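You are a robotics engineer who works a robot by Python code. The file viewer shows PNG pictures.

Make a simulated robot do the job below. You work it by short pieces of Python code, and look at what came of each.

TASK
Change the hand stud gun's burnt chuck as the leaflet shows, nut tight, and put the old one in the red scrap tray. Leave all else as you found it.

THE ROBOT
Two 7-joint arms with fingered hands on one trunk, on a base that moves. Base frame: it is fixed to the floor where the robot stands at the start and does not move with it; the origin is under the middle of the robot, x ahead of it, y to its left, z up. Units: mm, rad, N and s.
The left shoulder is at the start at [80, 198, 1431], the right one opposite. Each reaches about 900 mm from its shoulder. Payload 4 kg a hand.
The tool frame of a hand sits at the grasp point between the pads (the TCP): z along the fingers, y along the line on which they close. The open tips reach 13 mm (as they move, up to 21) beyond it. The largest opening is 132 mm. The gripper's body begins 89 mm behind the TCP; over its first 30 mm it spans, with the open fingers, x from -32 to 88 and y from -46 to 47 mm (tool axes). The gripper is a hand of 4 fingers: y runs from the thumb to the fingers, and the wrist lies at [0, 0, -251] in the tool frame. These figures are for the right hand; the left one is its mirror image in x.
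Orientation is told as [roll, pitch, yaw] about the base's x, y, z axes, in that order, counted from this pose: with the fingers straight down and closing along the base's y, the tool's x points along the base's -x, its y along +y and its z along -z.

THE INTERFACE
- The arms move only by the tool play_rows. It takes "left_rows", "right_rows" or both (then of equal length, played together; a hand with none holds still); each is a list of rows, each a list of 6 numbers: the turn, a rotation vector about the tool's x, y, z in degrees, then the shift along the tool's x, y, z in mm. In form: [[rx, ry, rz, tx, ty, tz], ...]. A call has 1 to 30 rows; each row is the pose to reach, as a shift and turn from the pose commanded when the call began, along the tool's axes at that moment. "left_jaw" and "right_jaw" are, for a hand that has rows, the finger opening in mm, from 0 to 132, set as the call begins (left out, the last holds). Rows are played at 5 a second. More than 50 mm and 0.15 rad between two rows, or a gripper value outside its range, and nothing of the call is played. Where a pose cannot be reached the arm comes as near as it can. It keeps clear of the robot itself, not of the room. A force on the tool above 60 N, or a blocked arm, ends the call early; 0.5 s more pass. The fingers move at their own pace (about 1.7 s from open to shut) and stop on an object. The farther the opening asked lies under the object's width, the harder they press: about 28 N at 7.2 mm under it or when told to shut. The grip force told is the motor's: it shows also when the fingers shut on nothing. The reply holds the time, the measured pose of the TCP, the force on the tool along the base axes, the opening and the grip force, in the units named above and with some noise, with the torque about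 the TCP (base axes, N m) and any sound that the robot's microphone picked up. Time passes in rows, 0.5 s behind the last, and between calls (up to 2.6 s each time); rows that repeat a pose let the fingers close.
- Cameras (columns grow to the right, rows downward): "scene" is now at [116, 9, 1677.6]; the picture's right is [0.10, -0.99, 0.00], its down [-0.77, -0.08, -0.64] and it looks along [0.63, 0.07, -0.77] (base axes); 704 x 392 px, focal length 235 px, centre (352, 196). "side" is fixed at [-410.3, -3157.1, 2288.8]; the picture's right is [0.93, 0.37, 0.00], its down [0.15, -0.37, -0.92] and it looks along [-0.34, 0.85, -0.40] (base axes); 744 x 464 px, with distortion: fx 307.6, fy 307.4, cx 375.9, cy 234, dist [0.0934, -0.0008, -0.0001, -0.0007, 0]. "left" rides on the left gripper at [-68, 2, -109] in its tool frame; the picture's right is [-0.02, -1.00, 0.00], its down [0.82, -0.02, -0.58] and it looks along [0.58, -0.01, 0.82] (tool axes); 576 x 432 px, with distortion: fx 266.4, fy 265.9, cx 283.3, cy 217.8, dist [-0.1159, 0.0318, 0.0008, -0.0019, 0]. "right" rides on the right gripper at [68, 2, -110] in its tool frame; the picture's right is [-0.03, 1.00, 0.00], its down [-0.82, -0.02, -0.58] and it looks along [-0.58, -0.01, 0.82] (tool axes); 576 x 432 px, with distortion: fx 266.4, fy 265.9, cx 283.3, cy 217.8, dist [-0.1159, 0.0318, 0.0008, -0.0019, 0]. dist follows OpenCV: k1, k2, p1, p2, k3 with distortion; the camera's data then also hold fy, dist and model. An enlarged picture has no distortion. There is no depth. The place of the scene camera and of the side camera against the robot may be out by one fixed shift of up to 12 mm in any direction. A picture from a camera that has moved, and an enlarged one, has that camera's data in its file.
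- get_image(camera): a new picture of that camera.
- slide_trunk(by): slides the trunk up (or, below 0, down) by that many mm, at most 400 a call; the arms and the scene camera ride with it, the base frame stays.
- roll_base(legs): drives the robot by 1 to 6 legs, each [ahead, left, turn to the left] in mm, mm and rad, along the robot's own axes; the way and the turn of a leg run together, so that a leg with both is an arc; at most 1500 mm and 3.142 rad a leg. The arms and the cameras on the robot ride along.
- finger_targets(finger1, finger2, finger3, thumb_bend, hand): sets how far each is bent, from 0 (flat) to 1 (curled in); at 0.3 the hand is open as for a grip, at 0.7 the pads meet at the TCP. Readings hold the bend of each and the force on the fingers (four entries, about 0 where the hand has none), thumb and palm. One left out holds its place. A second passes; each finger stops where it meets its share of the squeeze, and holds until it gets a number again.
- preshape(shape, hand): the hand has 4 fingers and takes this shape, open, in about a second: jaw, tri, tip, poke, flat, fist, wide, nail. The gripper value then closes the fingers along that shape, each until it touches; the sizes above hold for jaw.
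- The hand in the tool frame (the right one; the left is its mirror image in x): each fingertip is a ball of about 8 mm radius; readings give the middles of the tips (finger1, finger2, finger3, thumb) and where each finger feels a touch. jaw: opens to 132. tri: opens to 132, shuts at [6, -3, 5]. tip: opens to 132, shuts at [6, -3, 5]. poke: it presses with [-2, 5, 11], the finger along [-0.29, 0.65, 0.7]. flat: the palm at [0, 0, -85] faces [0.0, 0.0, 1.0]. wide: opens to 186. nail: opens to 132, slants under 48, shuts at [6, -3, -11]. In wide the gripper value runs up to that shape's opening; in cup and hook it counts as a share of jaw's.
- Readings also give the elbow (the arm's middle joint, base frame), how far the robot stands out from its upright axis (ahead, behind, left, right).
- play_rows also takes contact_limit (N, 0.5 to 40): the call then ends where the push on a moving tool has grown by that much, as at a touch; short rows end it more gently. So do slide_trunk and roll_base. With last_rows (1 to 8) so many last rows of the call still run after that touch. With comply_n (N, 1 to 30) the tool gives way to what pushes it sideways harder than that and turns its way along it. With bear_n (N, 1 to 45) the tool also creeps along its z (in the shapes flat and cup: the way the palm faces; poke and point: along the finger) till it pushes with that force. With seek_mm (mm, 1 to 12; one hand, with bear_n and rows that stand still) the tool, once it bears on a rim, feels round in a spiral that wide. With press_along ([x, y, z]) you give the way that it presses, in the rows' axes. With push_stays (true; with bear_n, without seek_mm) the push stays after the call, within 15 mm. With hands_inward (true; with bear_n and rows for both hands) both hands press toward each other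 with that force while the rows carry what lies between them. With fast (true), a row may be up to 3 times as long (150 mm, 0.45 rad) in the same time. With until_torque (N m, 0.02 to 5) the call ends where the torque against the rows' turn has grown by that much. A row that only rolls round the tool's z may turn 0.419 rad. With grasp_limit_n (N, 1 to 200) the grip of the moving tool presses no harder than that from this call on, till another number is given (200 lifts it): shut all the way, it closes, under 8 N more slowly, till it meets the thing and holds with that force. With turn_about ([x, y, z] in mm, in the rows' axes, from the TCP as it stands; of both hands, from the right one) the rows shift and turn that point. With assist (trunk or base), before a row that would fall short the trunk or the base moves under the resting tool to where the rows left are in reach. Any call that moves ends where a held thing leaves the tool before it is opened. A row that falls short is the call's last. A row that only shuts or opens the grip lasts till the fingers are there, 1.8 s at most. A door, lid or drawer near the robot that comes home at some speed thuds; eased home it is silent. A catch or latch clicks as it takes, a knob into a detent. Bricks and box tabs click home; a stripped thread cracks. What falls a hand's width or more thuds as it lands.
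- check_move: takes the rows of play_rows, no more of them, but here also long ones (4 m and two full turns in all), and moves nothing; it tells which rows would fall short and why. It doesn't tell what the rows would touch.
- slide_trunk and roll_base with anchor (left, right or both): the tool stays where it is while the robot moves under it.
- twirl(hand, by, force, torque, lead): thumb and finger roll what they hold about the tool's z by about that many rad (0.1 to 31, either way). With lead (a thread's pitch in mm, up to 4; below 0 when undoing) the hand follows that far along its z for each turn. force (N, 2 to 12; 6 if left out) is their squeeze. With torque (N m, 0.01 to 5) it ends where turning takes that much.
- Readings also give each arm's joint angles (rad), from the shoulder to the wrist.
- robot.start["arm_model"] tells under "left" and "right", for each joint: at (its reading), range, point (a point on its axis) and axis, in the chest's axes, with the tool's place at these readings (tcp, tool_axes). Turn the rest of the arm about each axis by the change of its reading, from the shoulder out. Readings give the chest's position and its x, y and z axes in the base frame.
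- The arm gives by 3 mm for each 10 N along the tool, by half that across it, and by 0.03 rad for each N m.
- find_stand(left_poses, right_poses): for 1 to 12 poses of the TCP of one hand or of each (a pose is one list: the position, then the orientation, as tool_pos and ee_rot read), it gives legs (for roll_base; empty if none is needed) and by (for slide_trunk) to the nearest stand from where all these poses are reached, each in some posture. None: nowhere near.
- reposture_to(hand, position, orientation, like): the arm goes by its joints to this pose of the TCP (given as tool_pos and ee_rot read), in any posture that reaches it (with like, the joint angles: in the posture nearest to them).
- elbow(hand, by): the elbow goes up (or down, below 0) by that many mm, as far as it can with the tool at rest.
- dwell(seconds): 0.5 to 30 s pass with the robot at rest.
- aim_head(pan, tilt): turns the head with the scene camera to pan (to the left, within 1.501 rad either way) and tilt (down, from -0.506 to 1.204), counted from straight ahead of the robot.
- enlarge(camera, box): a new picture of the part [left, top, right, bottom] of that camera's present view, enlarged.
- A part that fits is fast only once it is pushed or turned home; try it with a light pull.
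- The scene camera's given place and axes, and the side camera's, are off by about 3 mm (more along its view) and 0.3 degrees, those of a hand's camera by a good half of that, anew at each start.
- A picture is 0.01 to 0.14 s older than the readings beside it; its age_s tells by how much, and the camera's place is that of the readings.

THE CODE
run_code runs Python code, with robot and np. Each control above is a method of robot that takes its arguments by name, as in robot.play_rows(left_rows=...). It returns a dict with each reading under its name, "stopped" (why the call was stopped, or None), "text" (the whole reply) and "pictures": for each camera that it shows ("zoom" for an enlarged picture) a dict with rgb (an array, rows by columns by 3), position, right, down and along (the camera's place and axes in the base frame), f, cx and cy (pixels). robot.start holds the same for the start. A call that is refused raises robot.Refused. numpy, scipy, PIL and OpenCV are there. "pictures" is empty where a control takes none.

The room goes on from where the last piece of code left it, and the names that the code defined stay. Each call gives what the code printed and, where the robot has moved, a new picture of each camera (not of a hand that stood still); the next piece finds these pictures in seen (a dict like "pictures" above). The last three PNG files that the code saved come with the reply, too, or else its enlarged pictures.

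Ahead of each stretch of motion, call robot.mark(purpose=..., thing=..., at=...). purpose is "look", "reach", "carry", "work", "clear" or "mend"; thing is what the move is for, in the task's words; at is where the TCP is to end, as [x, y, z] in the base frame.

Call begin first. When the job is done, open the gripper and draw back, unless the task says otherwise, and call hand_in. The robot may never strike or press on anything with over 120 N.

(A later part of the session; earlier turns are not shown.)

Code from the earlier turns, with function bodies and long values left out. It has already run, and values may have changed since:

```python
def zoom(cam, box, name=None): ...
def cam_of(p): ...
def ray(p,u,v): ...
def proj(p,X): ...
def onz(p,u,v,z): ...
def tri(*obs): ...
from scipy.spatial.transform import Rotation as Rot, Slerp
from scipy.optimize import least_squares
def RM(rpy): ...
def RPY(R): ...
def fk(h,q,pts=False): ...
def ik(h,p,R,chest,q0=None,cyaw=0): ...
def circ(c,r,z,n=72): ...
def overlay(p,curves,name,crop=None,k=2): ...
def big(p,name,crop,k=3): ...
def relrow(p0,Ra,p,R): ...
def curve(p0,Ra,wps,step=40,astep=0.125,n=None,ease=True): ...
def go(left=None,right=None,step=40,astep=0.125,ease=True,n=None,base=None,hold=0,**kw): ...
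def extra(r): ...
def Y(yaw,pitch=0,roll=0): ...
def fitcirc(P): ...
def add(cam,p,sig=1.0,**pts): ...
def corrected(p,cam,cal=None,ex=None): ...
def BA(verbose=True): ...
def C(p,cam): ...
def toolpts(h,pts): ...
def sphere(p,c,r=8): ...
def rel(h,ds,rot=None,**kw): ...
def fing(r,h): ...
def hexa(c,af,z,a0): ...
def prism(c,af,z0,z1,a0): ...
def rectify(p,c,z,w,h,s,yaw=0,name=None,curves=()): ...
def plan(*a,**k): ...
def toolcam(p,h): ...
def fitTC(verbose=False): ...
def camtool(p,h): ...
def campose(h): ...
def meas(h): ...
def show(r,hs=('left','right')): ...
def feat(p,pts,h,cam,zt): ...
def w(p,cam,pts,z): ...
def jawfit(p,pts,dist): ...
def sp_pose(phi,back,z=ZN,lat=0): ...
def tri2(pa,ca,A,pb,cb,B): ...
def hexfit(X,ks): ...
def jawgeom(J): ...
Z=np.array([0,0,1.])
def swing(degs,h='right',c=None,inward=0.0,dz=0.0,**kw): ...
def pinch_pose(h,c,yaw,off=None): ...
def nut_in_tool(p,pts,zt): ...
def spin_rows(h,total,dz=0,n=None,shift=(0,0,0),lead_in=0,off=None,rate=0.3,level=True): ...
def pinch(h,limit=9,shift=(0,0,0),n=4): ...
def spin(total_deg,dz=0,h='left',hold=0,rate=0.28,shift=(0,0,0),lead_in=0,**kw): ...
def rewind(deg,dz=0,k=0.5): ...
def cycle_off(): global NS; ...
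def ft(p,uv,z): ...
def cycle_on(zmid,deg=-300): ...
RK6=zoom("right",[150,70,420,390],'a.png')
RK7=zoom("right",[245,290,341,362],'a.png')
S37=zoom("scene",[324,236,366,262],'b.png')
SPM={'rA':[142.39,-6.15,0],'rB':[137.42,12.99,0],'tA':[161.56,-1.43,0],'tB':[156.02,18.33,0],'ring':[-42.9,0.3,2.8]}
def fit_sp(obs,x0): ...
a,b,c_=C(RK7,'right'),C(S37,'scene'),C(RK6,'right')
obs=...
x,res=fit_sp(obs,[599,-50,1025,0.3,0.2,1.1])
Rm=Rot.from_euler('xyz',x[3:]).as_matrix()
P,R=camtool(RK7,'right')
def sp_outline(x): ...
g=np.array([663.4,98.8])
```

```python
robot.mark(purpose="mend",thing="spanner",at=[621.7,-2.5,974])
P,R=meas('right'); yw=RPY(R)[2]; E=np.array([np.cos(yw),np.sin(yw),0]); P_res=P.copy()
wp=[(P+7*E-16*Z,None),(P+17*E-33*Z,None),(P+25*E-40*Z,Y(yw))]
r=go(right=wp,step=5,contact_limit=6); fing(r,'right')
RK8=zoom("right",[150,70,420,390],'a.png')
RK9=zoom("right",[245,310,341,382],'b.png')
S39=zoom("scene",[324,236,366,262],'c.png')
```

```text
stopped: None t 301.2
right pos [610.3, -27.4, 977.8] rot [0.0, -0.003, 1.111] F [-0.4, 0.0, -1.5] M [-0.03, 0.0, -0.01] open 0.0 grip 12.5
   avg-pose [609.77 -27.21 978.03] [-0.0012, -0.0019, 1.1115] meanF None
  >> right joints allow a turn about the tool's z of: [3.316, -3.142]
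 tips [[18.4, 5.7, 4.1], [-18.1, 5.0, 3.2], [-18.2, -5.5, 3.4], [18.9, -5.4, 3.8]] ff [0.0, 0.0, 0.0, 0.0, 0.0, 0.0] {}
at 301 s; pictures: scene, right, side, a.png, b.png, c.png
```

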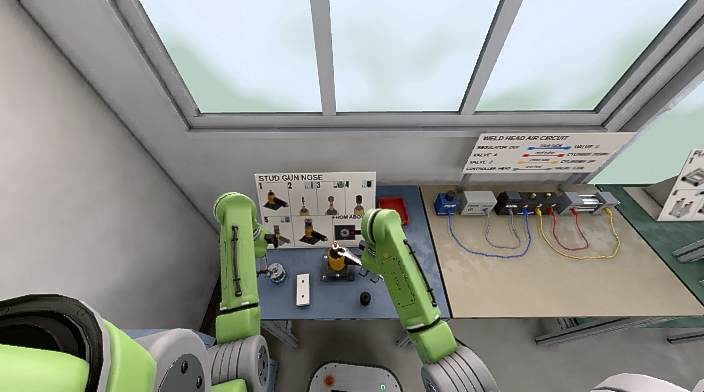

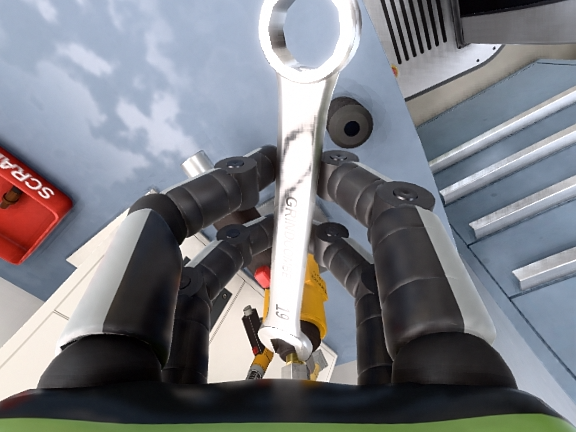

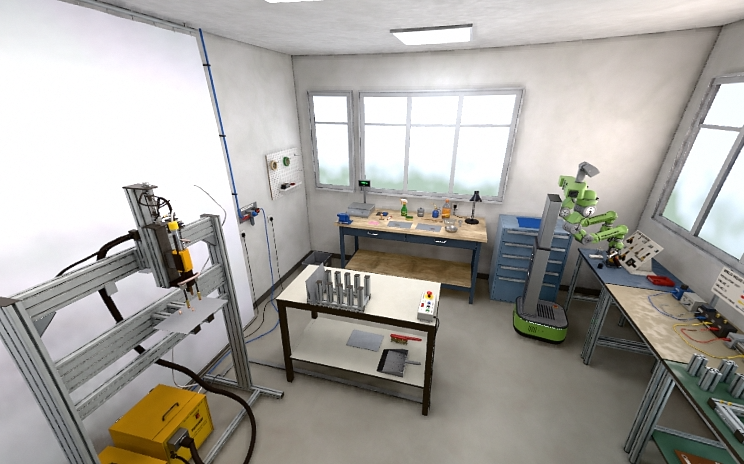

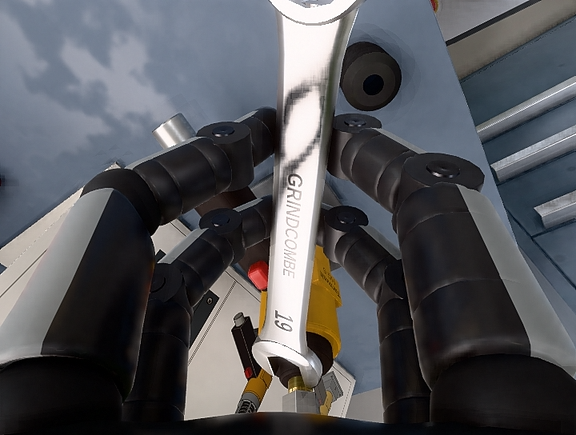

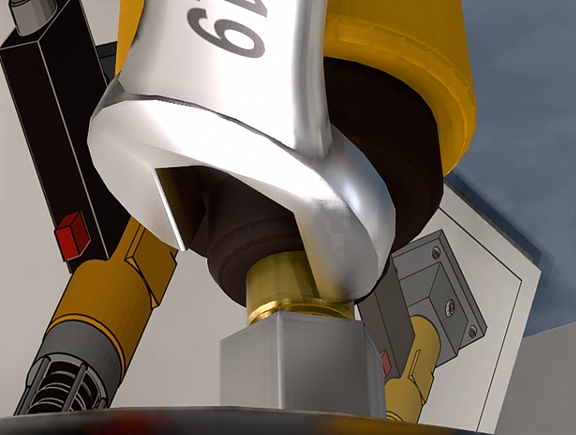

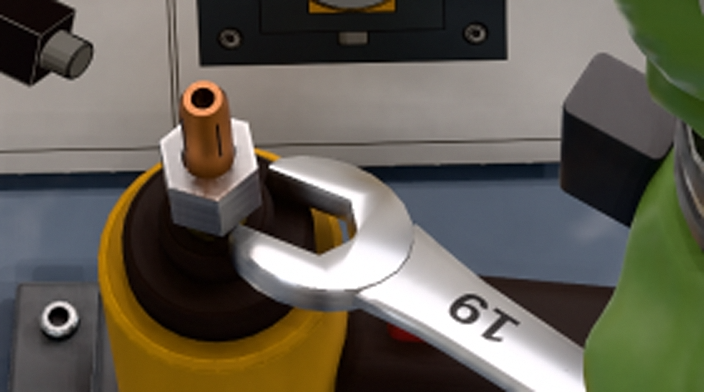

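```python
r1=robot.get_image(camera='right')
r2=robot.get_image(camera='scene')
print(r1['text'][:1500])
from PIL import Image
Image.fromarray(r1['pictures']['right']['rgb']).resize((1152,864),Image.LANCZOS).save('r.png')
z=zoom('scene',[300,200,440,330],'s.png')
z2=robot.get_image(camera='side')
```

```text
taken
at 301 s; pictures: r.png, s.png
```

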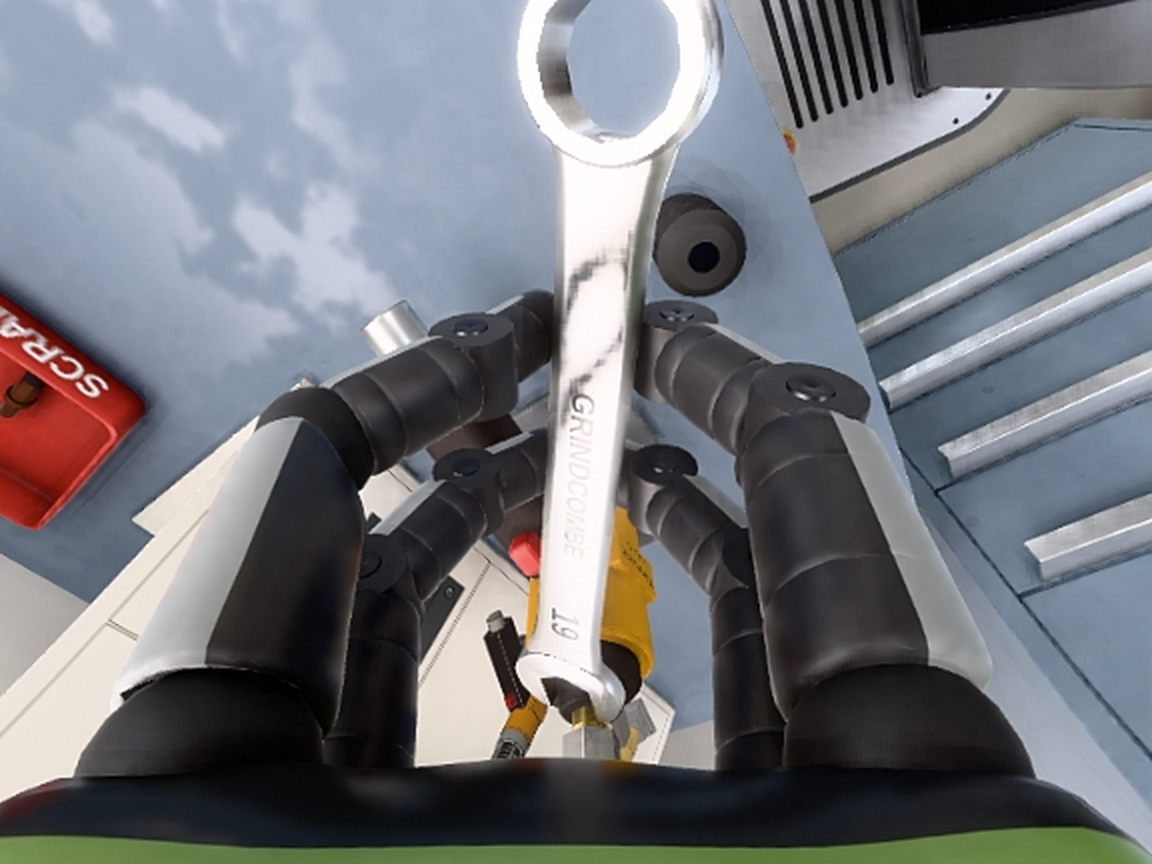

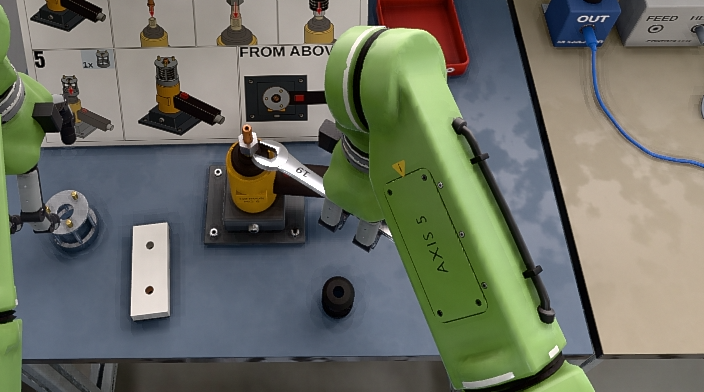

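```python
print(x, obs and [(k,uv,s) for _,k,uv,s in obs])
print(meas('right'))
Sa=zoom('scene',[310,215,400,290],'s.png')
Ra=zoom('right',[240,300,340,390],'r.png')
```

```text
[ 595.37  -45.28 1035.15    0.36    0.32    1.03] [('rA', (171, 152), 2), ('rB', (287, 195), 3), ('tA', (196, 197), 2), ('tB', (312, 238), 4), ('rA', (365, 193), 2), ('rB', (320, 245), 2), ('tA', (286, 171), 2), ('tB', (241, 229), 2), ('ring', (308, 127), 2)]
(array([609.77, -27.21, 978.03]), array([[-0.44, -0.9 ,  0.  ],
       [-0.9 ,  0.44,  0.  ],
       [-0.  , -0.  , -1.  ]]))
at 301 s; pictures: s.png, r.png
```

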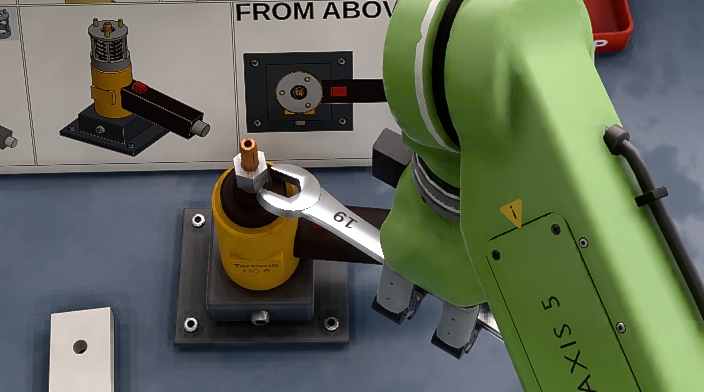

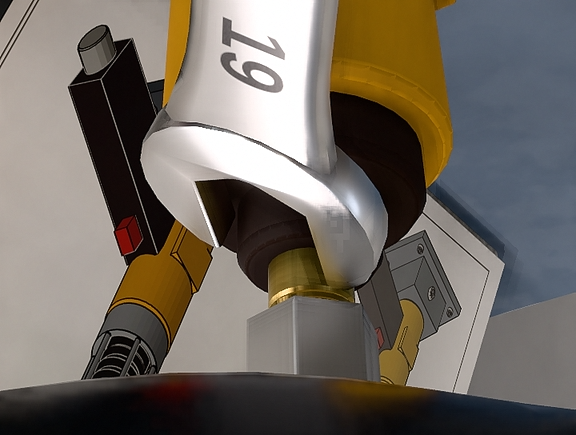

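```python
P,R=meas('right'); ty=R[:,1]
tgt=P+27*E+2.5*ty+np.array([0,0,-3.5])
robot.mark(purpose='mend',thing='spanner',at=[float(v) for v in tgt])
d=tgt-P
ks=[0.06,0.15,0.27,0.4,0.53,0.66,0.78,0.88,0.95,1,1]
ds=[np.r_[d[:2]*k,d[2]*min(1,k*1.6)] for k in ks]
r=rel('right',ds,contact_limit=5)
fing(r,'right')
Sa=zoom('scene',[310,215,400,290],'s.png')
Ra=zoom('right',[240,300,340,390],'r.png')
```

```text
stopped: None t 303.6
right pos [621.0, -1.7, 973.5] rot [0.0, -0.003, 1.111] F [-0.8, -1.7, -2.2] M [-0.02, 0.05, -0.01] open 0.0 grip 12.1
   avg-pose [620.33  -2.4  973.62] [-0.0011, -0.0025, 1.1114] meanF None
  >> right joints allow a turn about the tool's z of: [3.316, -3.316]
 tips [[18.4, 5.7, 4.1], [-18.1, 5.0, 3.2], [-18.3, -5.8, 3.0], [18.9, -5.4, 3.8]] ff [0.0, 0.0, 0.0, 0.0, 0.0, 0.0] {}
at 304 s; pictures: scene, right, side, s.png, r.png
```

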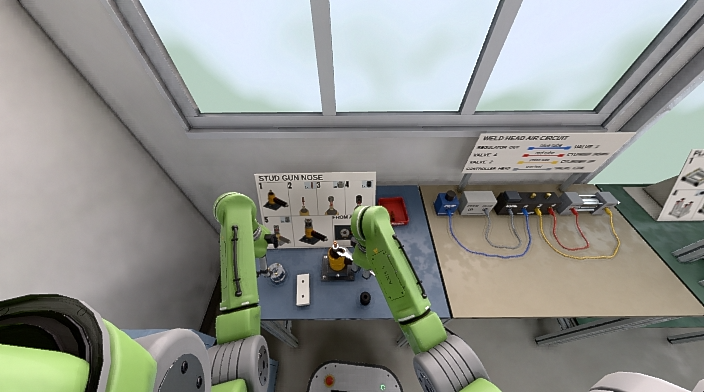

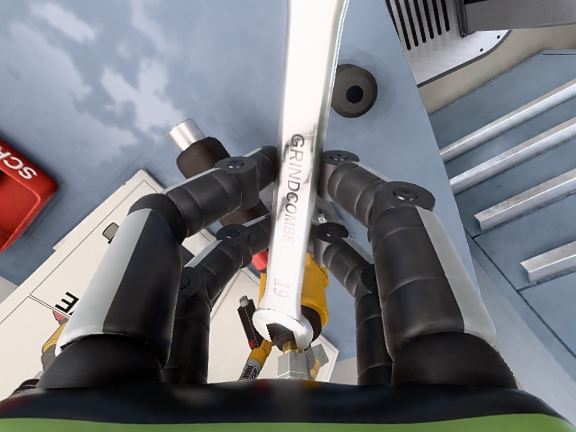

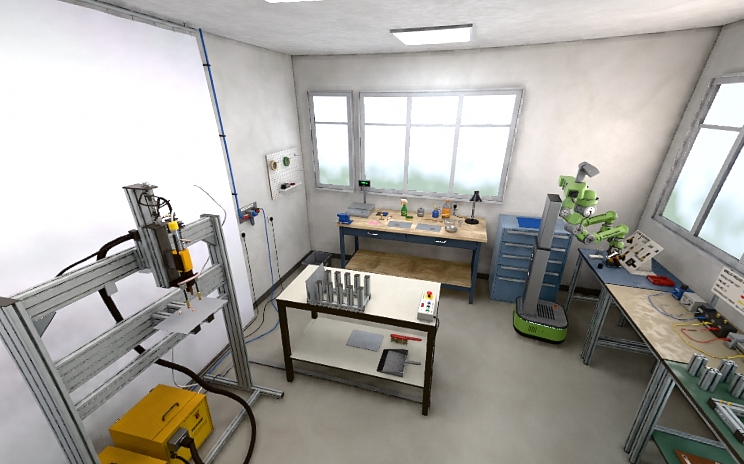

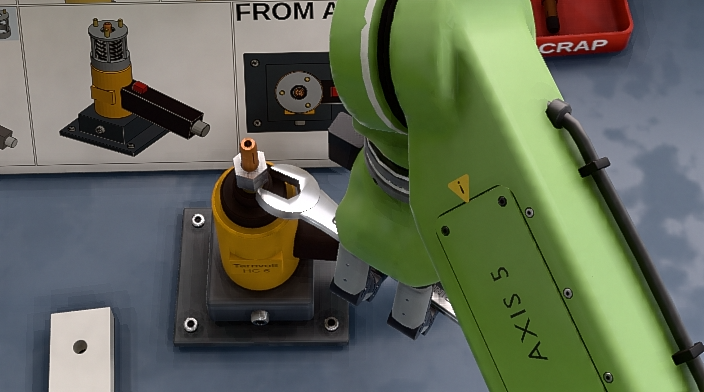

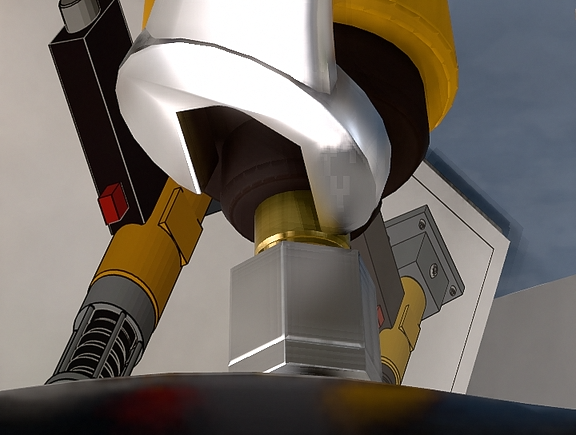

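```python
Rb=zoom('right',[190,100,410,265],'r.png')
Rf=robot.get_image(camera='right')['pictures']['right']
Image.fromarray(Rf['rgb']).resize((1152,864),Image.LANCZOS).save('r2.png')
print(meas('right'))
```

```text
(array([620.33,  -2.4 , 973.62]), array([[-0.44, -0.9 ,  0.  ],
       [-0.9 ,  0.44,  0.  ],
       [-0.  , -0.  , -1.  ]]))
at 304 s; pictures: r.png, r2.png
```

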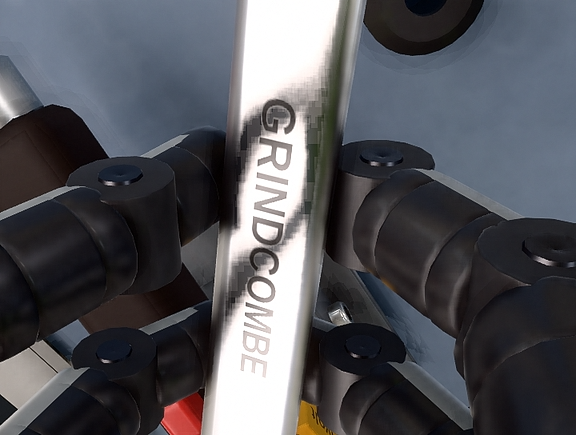

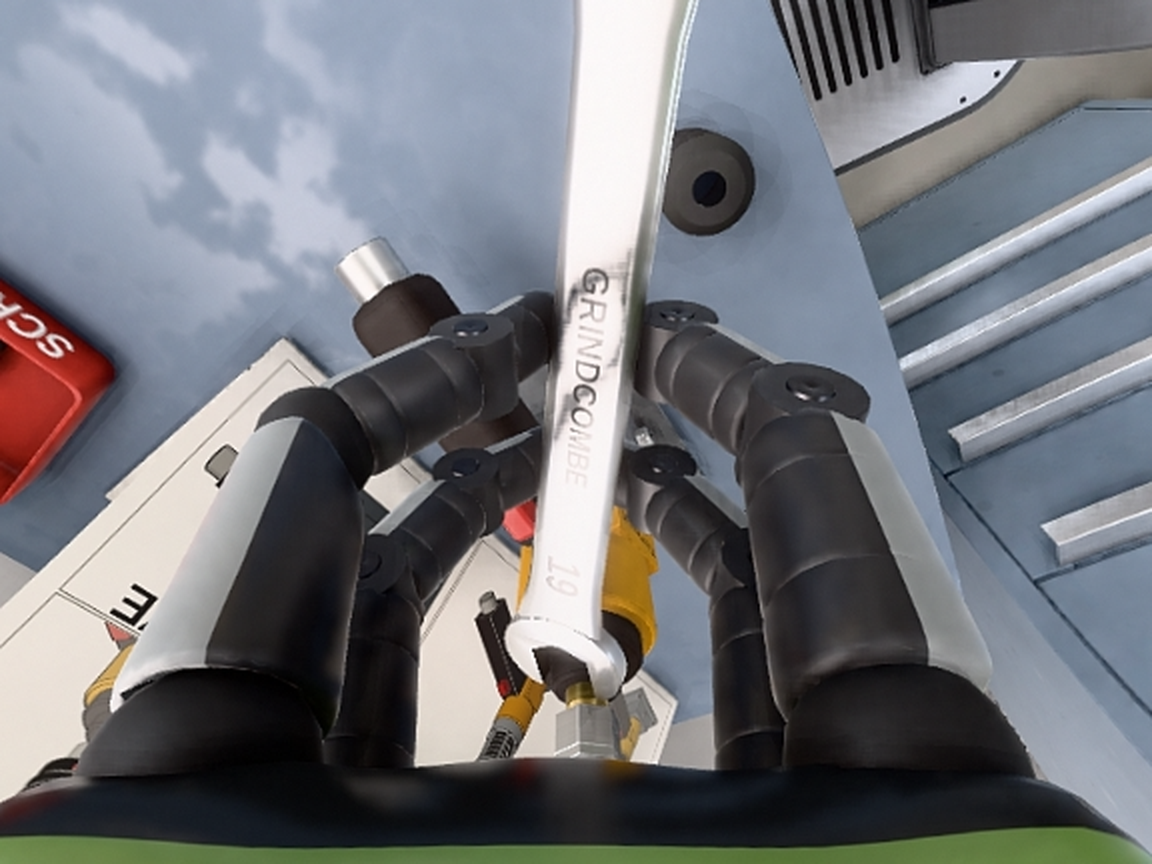

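```python
P,R=meas('right')
d=-14*E+np.array([0,0,4.0])
robot.mark(purpose='mend',thing='spanner',at=[float(v) for v in P+d])
ds=[[0,0,1],[0,0,2.2]]+[np.r_[-14*E[:2]*k,z] for k,z in [(0.07,3.2),(0.2,3.8),(0.4,4),(0.62,4),(0.82,4),(0.95,4),(1,4),(1,4)]]
r=rel('right',ds,contact_limit=5)
fing(r,'right')
Sa=zoom('scene',[310,215,400,290],'s.png')
Ra=zoom('right',[240,290,340,380],'r.png')
```

```text
stopped: None t 305.8
right pos [614.6, -14.4, 977.7] rot [0.0, -0.003, 1.111] F [0.6, -0.7, -0.5] M [-0.02, 0.03, 0.01] open 0.0 grip 11.9
   avg-pose [613.87 -15.61 978.14] [-0.0003, -0.0021, 1.1111] meanF None
  >> right joints allow a turn about the tool's z of: [3.316, -3.142]
 tips [[18.4, 5.7, 4.1], [-18.1, 5.0, 3.2], [-18.3, -5.8, 3.0], [18.9, -5.4, 3.8]] ff [0.0, 0.0, 0.1, 0.0, 0.0, 0.1] {}
at 306 s; pictures: scene, right, side, s.png, r.png
```

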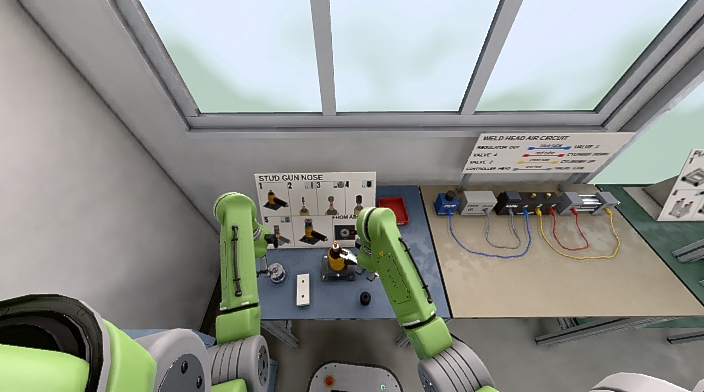

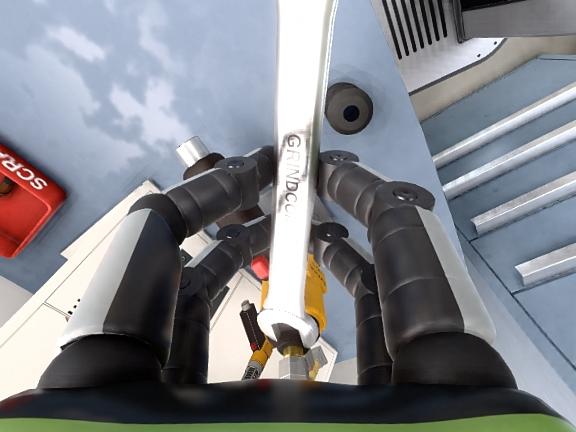

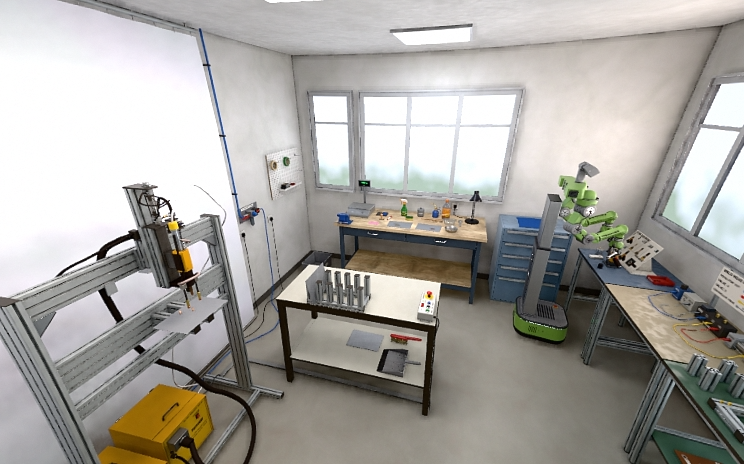

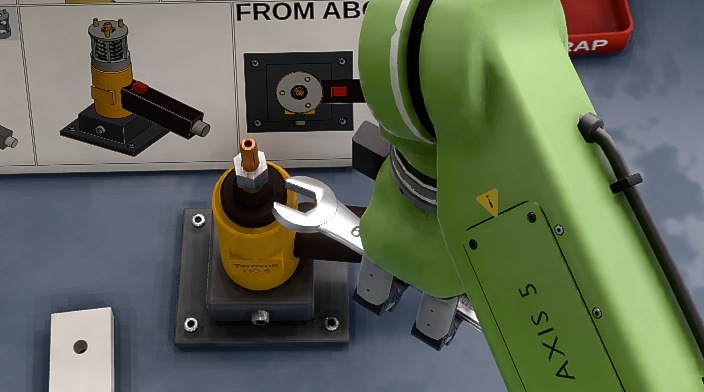

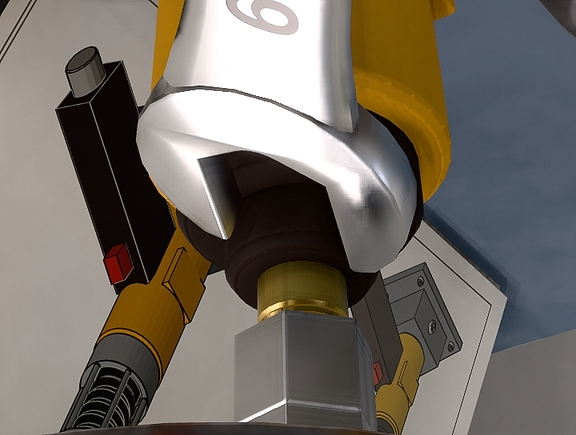

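```python
Ra_prev=Ra
P,R=meas('right')
d=-22*E+np.array([0,0,5.0])
robot.mark(purpose='mend',thing='spanner',at=[float(v) for v in P+d])
ds=[np.r_[d[:2]*k,d[2]*min(1,1.5*k)] for k in [0.05,0.16,0.32,0.5,0.68,0.84,0.95,1]]
r=rel('right',ds)
fing(r,'right')
Sa=zoom('scene',[310,215,400,290],'s.png')
Ra=zoom('right',[240,290,340,380],'r.png')
```

```text
stopped: None t 308.4
right pos [604.0, -33.6, 981.7] rot [0.0, -0.003, 1.111] F [-0.3, -0.3, -1.8] M [-0.03, 0.01, 0.01] open 0.0 grip 12.6
   avg-pose [603.69 -34.6  982.43] [-0.0014, -0.0019, 1.1106] meanF None
  >> right joints allow a turn about the tool's z of: [3.316, -3.142]
 tips [[18.4, 5.7, 4.1], [-18.1, 5.0, 3.2], [-18.3, -5.8, 3.0], [18.9, -5.4, 3.8]] ff [0.0, 0.1, 0.0, 0.0, 0.0, 0.1] {}
at 308 s; pictures: scene, right, side, s.png, r.png
```

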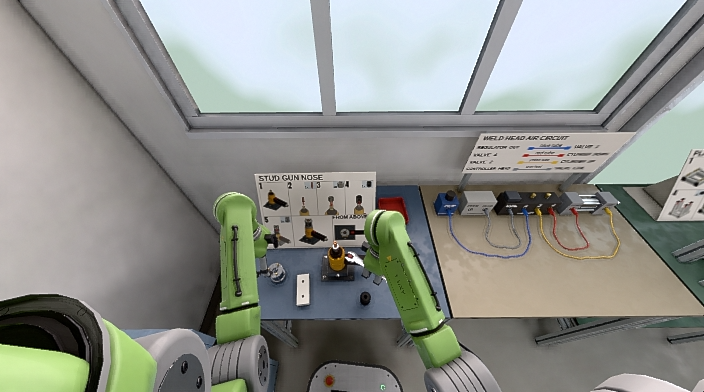

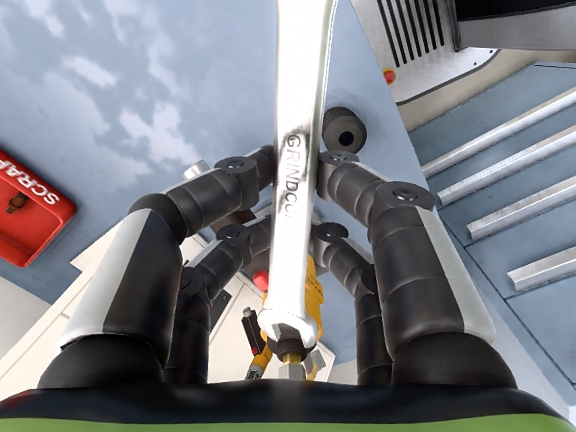

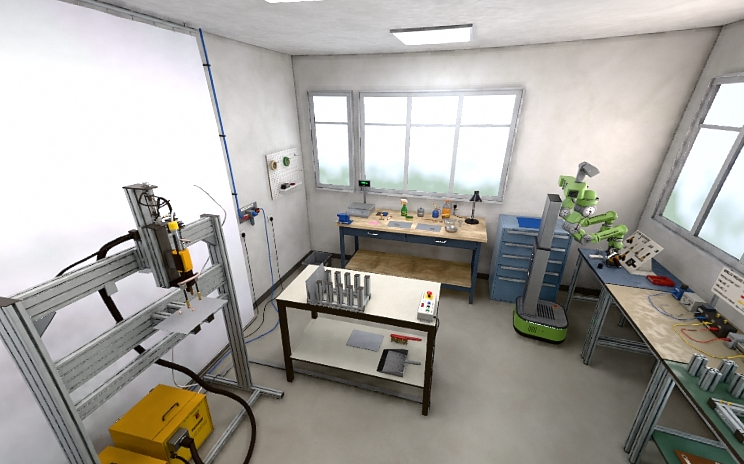

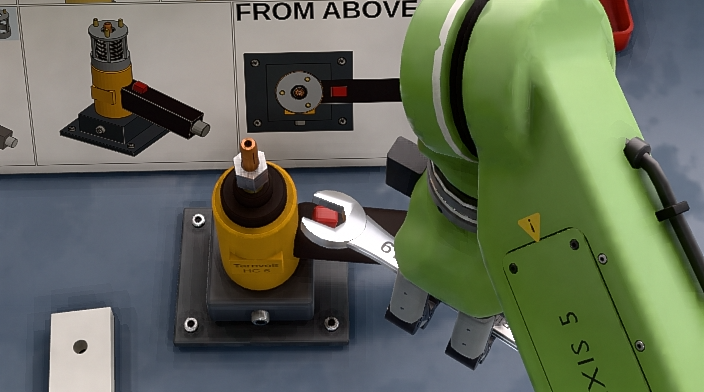

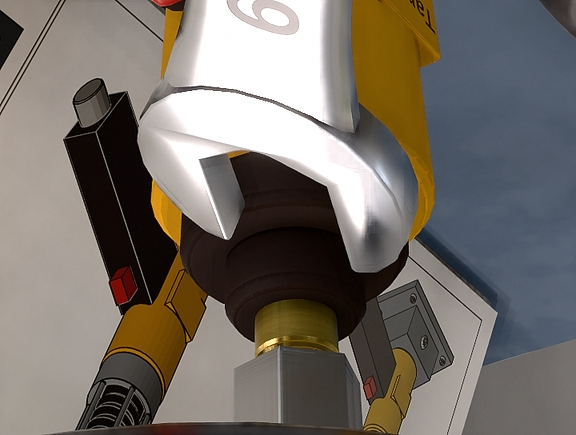

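```python
Sb=zoom('scene',[336,245,384,272],'s.png')
obs=[(C(Ra,'right'),'rA',(199,159),2),(C(Ra,'right'),'tA',(225,239),2),(C(Ra,'right'),'rB',(328,184),3),(C(Ra,'right'),'tB',(354,272),3),
     (C(Sa,'scene'),'tA',(315,194),2),(C(Sa,'scene'),'tB',(302,221),2),(C(Sa,'scene'),'rA',(345,209),2),(C(Sa,'scene'),'rB',(332,233),2)]
xs,res=fit_sp(obs,np.array([580,-80,995,0.3,0,1.05]))
print(xs,res.round(1))
P,R=meas('right'); Rm=Rot.from_euler('xyz',xs[3:]).as_matrix()
print('origin in tool',R.T@(xs[:3]-P),'TCP in local',Rm.T@(P-xs[:3]))
Rf=robot.get_image(camera='right')['pictures']['right']
overlay(C(Rf,'right'),sp_outline(xs),'r.png')
overlay(C(Sa,'scene'),sp_outline(xs),'s2.png')
```

```text
[573.23 -78.82 995.19   0.34   0.01   1.03] [ 0.4 -0.3  0.2  0.4  0.5  0.3 -0.3 -1.4 -0.  -0.3  0.6 -2.2 -0.1 -1.4
  0.8 -2.1]
origin in tool [ 53.13   7.63 -12.87] TCP in local [ 53.75  -7.44 -10.1 ]
at 308 s; pictures: s.png, r.png, s2.png
```

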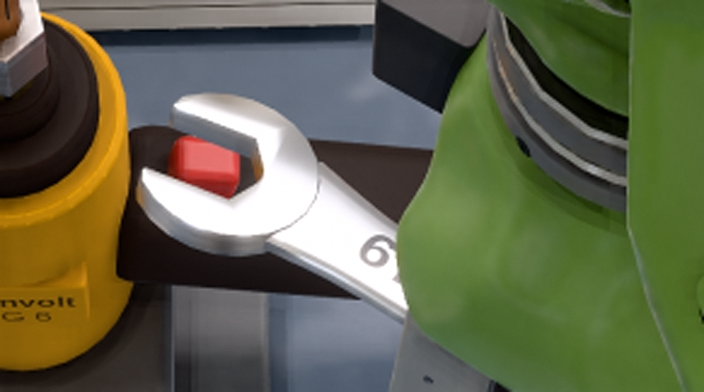

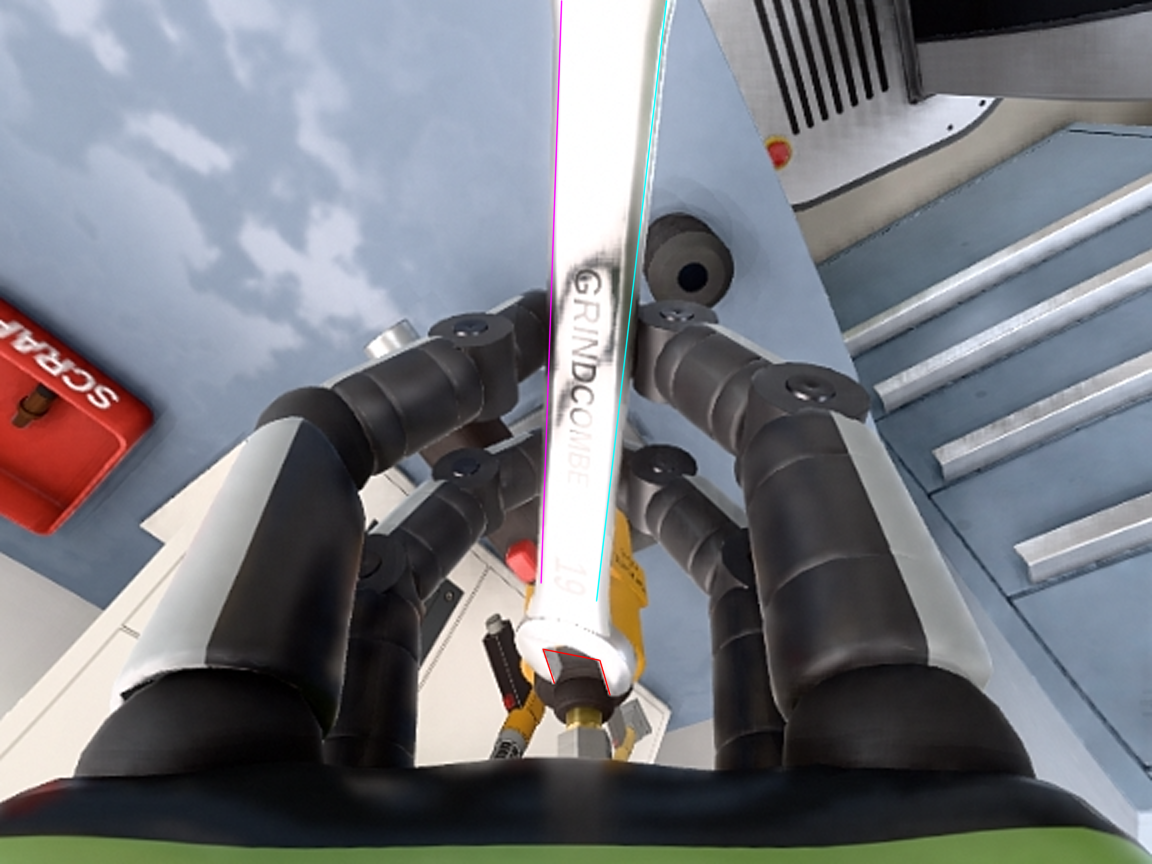

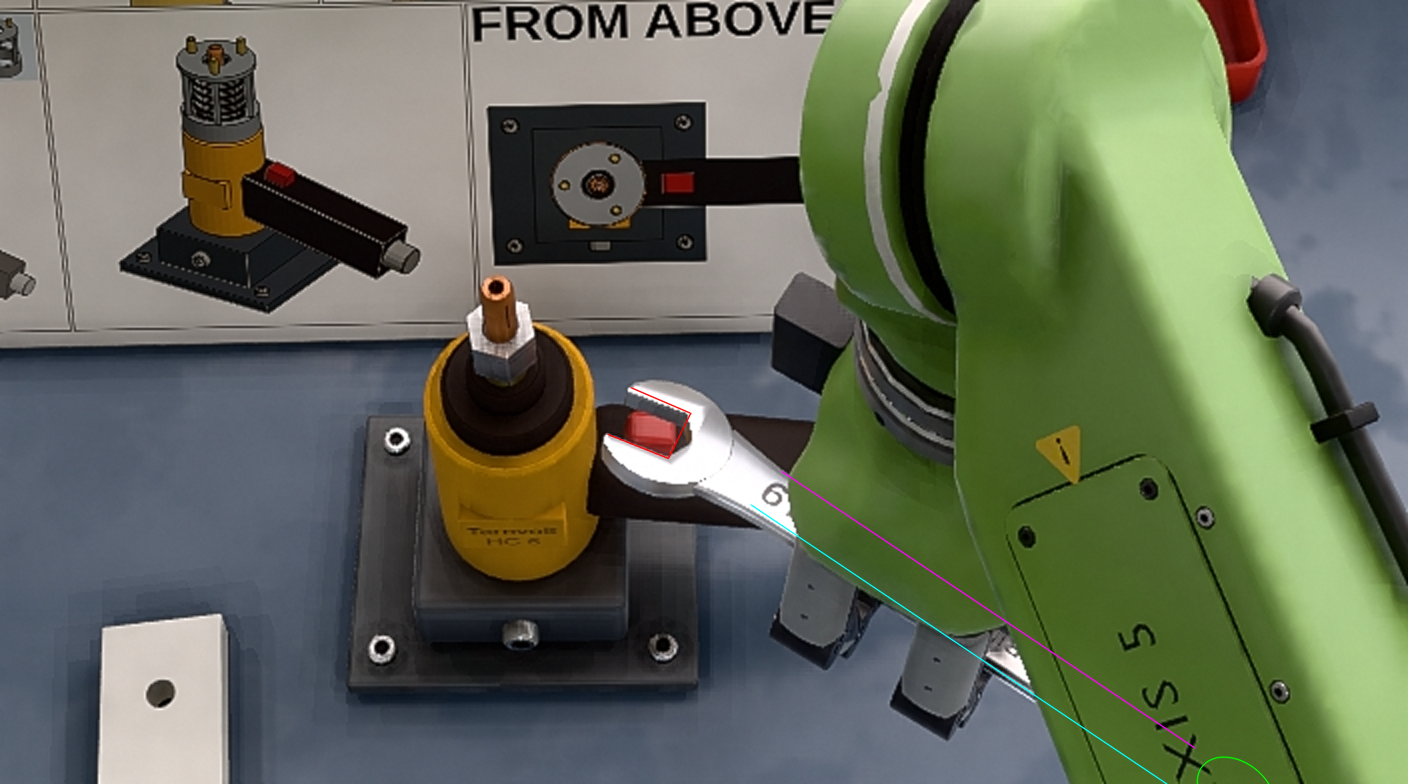

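```python
YE=0.14
T0=np.array([535.7,-141.9,862.0])
robot.mark(purpose='mend',thing='spanner',at=[535.7,-141.9,857.0])
wps=[((575,-95,982),Y(0.62)),((543,-136,960),Y(YE+0.03)),((535.7,-141.9,905),Y(YE)),(T0,Y(YE))]
rows=plan(None,wps,12,0.06,True,None,None)
print(len(rows['right_rows']))
print(robot.check_move(**rows)['text'][:400])
# jaw tip path check
P,R=meas('right')
for row in rows['right_rows']:
    Rr_=R@Rot.from_rotvec(np.radians(row[:3])).as_matrix(); Pp=P+R@np.array(row[3:])
    print(Pp.round(0),(Pp+Rr_@np.array([-108,0,-8])).round(0),(Pp+Rr_@np.array([110,12,-8])).round(0))
```

```text
25
every row is in reach
right fingertips at the last pose, as now bent (base frame): [[517.0, -139.0, 858.0], [553.0, -135.0, 859.0], [555.0, -146.0, 859.0], [518.0, -150.0, 858.0]]
[602. -39. 982.] [653.  57. 991.] [ 540. -130.  990.]
[599. -47. 982.] [656.  45. 991.] [ 531. -134.  990.]
[596. -54. 982.] [658.  34. 991.] [ 523. -138.  990.]
[593. -62. 982.] [660.  23. 990.] [ 515. -141.  990.]
[589. -69. 982.] [661.  11. 990.] [ 507. -143.  990.]
[585. -77. 982.] [662.  -1. 990.] [ 499. -146.  990.]
[582. -84. 982.] [663. -12. 990.] [ 491. -147.  990.]
[578. -90. 982.] [663. -24. 990.] [ 484. -149.  990.]
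[574. -97. 982.] [663. -36. 990.] [ 476. -149.  990.]
[ 569. -103.  981.] [662. -48. 989.] [ 469. -150.  989.]
[ 565. -110.  979.] [660. -60. 987.] [ 462. -151.  987.]
[ 559. -117.  976.] [658. -73. 984.] [ 454. -151.  984.]
[ 554. -123.  973.] [655. -85. 981.] [ 447. -151.  981.]
[ 550. -129.  969.] [653. -96. 977.] [ 441. -150.  977.]
[ 546. -133.  965.] [ 651. -107.  973.] [ 436. -148.  973.]
[ 543. -136.  961.] [ 650. -116.  969.] [ 433. -144.  969.]
[ 541. -138.  951.] [ 647. -121.  959.] [ 430. -144.  959.]
[ 538. -140.  940.] [ 645. -123.  948.] [ 428. -145.  948.]
[ 537. -141.  928.] [ 644. -125.  936.] [ 426. -146.  936.]
[ 536. -142.  916.] [ 643. -126.  924.] [ 425. -146.  924.]
[ 536. -142.  904.] [ 643. -127.  912.] [ 425. -145.  912.]
[ 536. -142.  892.] [ 643. -127.  900.] [ 425. -145.  900.]
[ 536. -142.  880.] [ 643. -127.  888.] [ 425. -145.  888.]
[ 536. -142.  868.] [ 643. -127.  876.] [ 425. -145.  876.]
[ 536. -142.  862.] [ 643. -127.  870.] [ 425. -145.  870.]
at 308 s; pictures: scene, side
```

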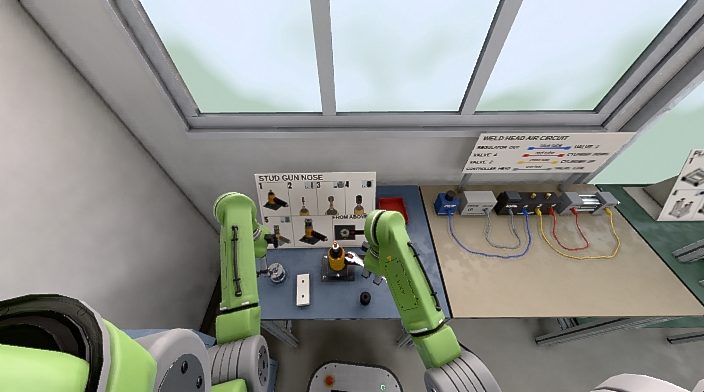

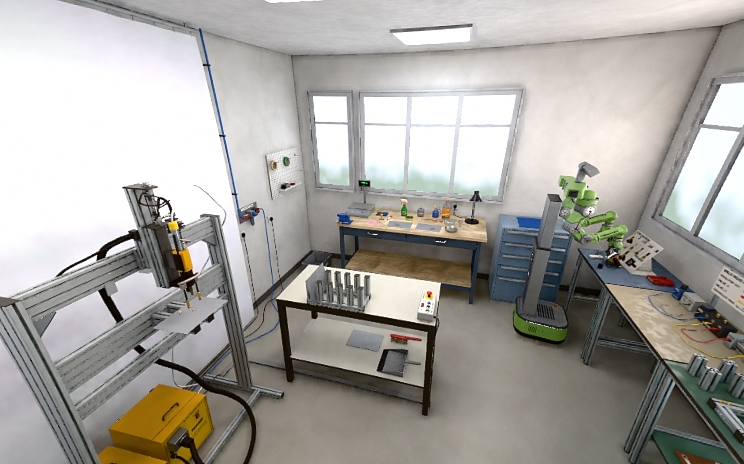

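```python
r=robot.play_rows(**rows); show(r,['right']); extra(r); fing(r,'right')
Ra2=zoom('right',[240,290,340,380],'r.png')
Sa=zoom('scene',[360,255,450,345],'s.png')
```

```text
stopped: None t 313.8
right pos [536.9, -142.6, 861.1] rot [0.001, 0.004, 0.144] F [0.1, 0.2, -2.3] M [-0.03, 0.0, 0.0] open 0.0 grip 12.0
   avg-pose [ 536.31 -143.16  861.74] [0.0004, 0.0051, 0.1439] meanF None
  >> right joints allow a turn about the tool's z of: [2.094, -4.014]
 tips [[18.4, 5.7, 4.1], [-18.1, 5.0, 3.2], [-17.5, -4.8, 4.1], [18.9, -5.4, 3.8]] ff [0.0, 0.1, 0.1, 0.1, 0.1, 0.0] {}
at 314 s; pictures: scene, right, side, r.png, s.png
```

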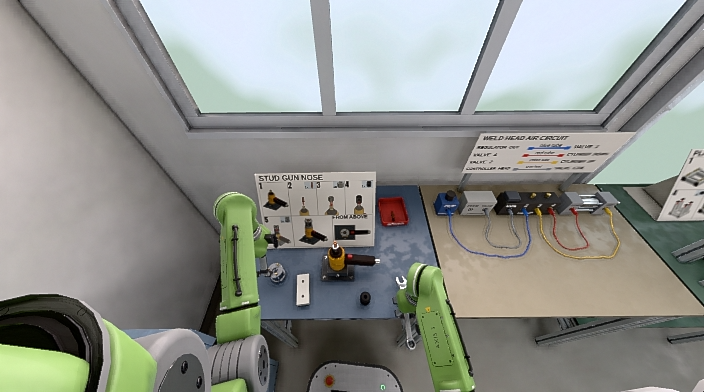

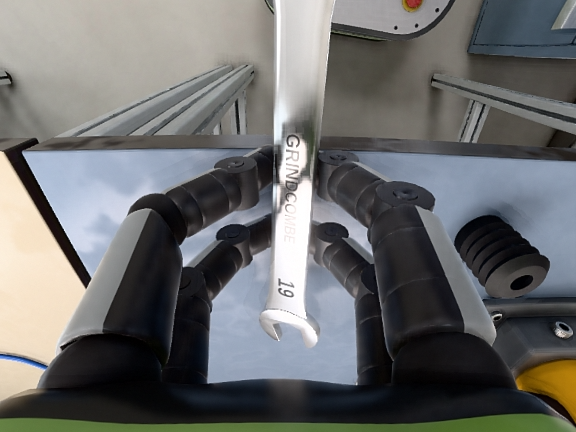

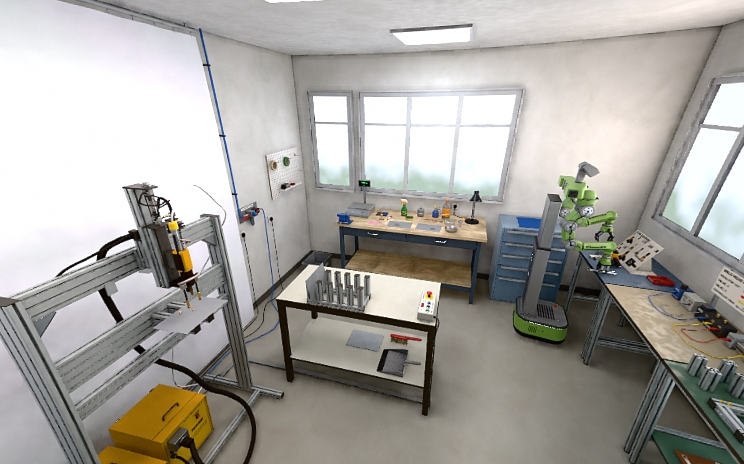

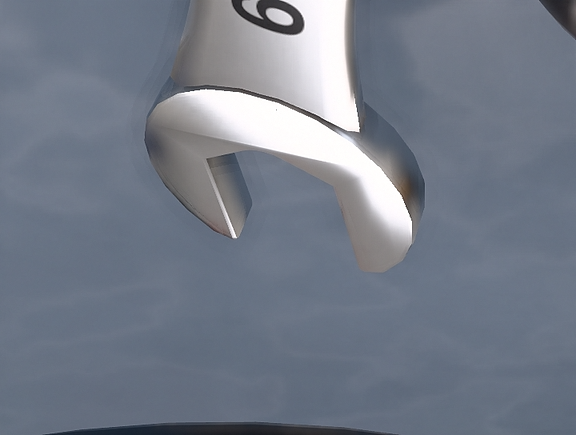

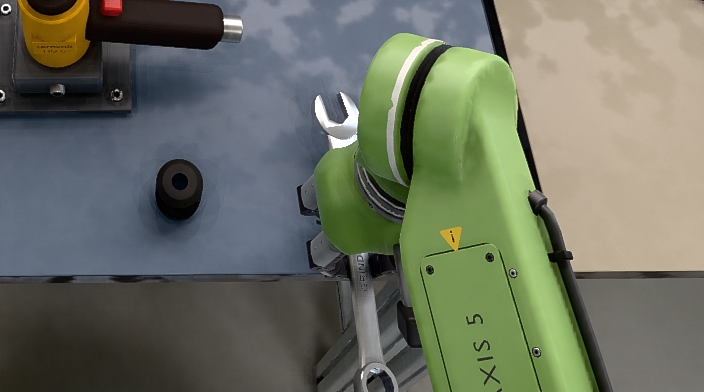

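```python
Rz_=zoom('right',[120,100,460,355],'r.png')
P,R=meas('right')
pr=robot.get_image(camera='right')['pictures']['right']
q=C(pr,'right')
for uv in [(60,150.5),(140,150),(200,149),(400,150.5),(480,154)]:
    X=onz(q,uv[0],uv[1],840.4); print(uv,X.round(1),(R.T@(X-P)).round(1))
edge=np.array([[519.7,-140,840.4]])+np.outer([-80,80],[-np.sin(.104),np.cos(.104),0])
overlay(C(Rz_,'right'),[edge],'r.png')
print((R.T@(np.array([519.7,-140,840.4])-P)))
```

```text
(60, 150.5) [ 530.1 -264.2  840.4] [  23.4 -118.9   21.4]
(140, 150) [ 525.9 -218.7  840.4] [ 21.  -73.3  21.4]
(200, 149) [ 522.3 -186.8  840.4] [ 20.  -41.2  21.4]
(400, 150.5) [510.3 -84.1 840.4] [17.2 62.2 21.5]
(480, 154) [505.2 -38.2 840.4] [ 15.6 108.3  21.5]
[15.88  5.5  21.42]
at 314 s; pictures: r.png
```

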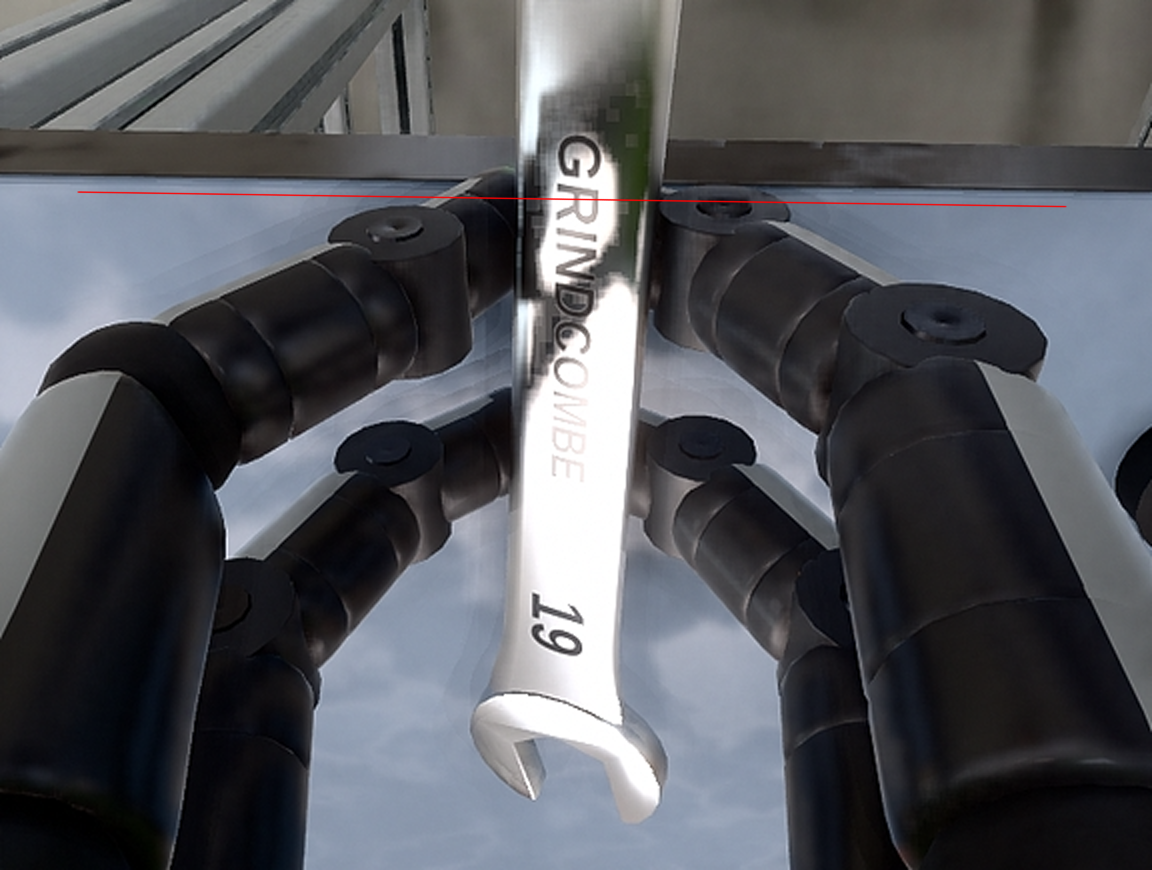

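```python
robot.mark(purpose='mend',thing='spanner',at=[536.3,-143.2,857.0])
r=rel('right',[[0,0,-2],[0,0,-4],[0,0,-5]],contact_limit=3)
r=robot.play_rows(right_rows=[[0,0,0,0,0,0],[0,0,0,0,0,-0.7],[0,0,0,0,0,-1.5],[0,0,0,0,0,-2]],right_jaw=30); show(r,['right']); extra(r); fing(r,'right')
Ra3=zoom('right',[120,100,460,355],'r.png')
Sa=zoom('scene',[360,255,450,345],'s.png')
```

```text
stopped: None t 314.7
right pos [536.6, -142.4, 857.8] rot [0.001, 0.004, 0.144] F [-0.7, -0.8, -2.1] M [0.01, 0.0, 0.0] open 0.0 grip 12.3
   avg-pose [ 536.22 -142.3   857.51] [0.0008, 0.004, 0.144] meanF None
  >> right joints allow a turn about the tool's z of: [2.094, -4.014]
stopped: None t 316.5
right pos [535.1, -141.6, 858.2] rot [0.001, 0.003, 0.144] F [0.8, 0.5, 0.2] M [0.01, 0.0, -0.01] open 30.2 grip 0.1
   avg-pose [ 534.56 -142.18  858.59] [0.0011, 0.0031, 0.1438] meanF None
  >> right joints allow a turn about the tool's z of: [2.094, -4.014]
 tips [[18.6, 23.4, 5.1], [-18.6, 23.1, 4.4], [-17.9, -23.0, 4.5], [19.0, -23.5, 5.1]] ff [0.0, 0.0, 0.0, 0.0, 0.0, 0.0] {}
at 317 s; pictures: scene, right, side, r.png, s.png
```

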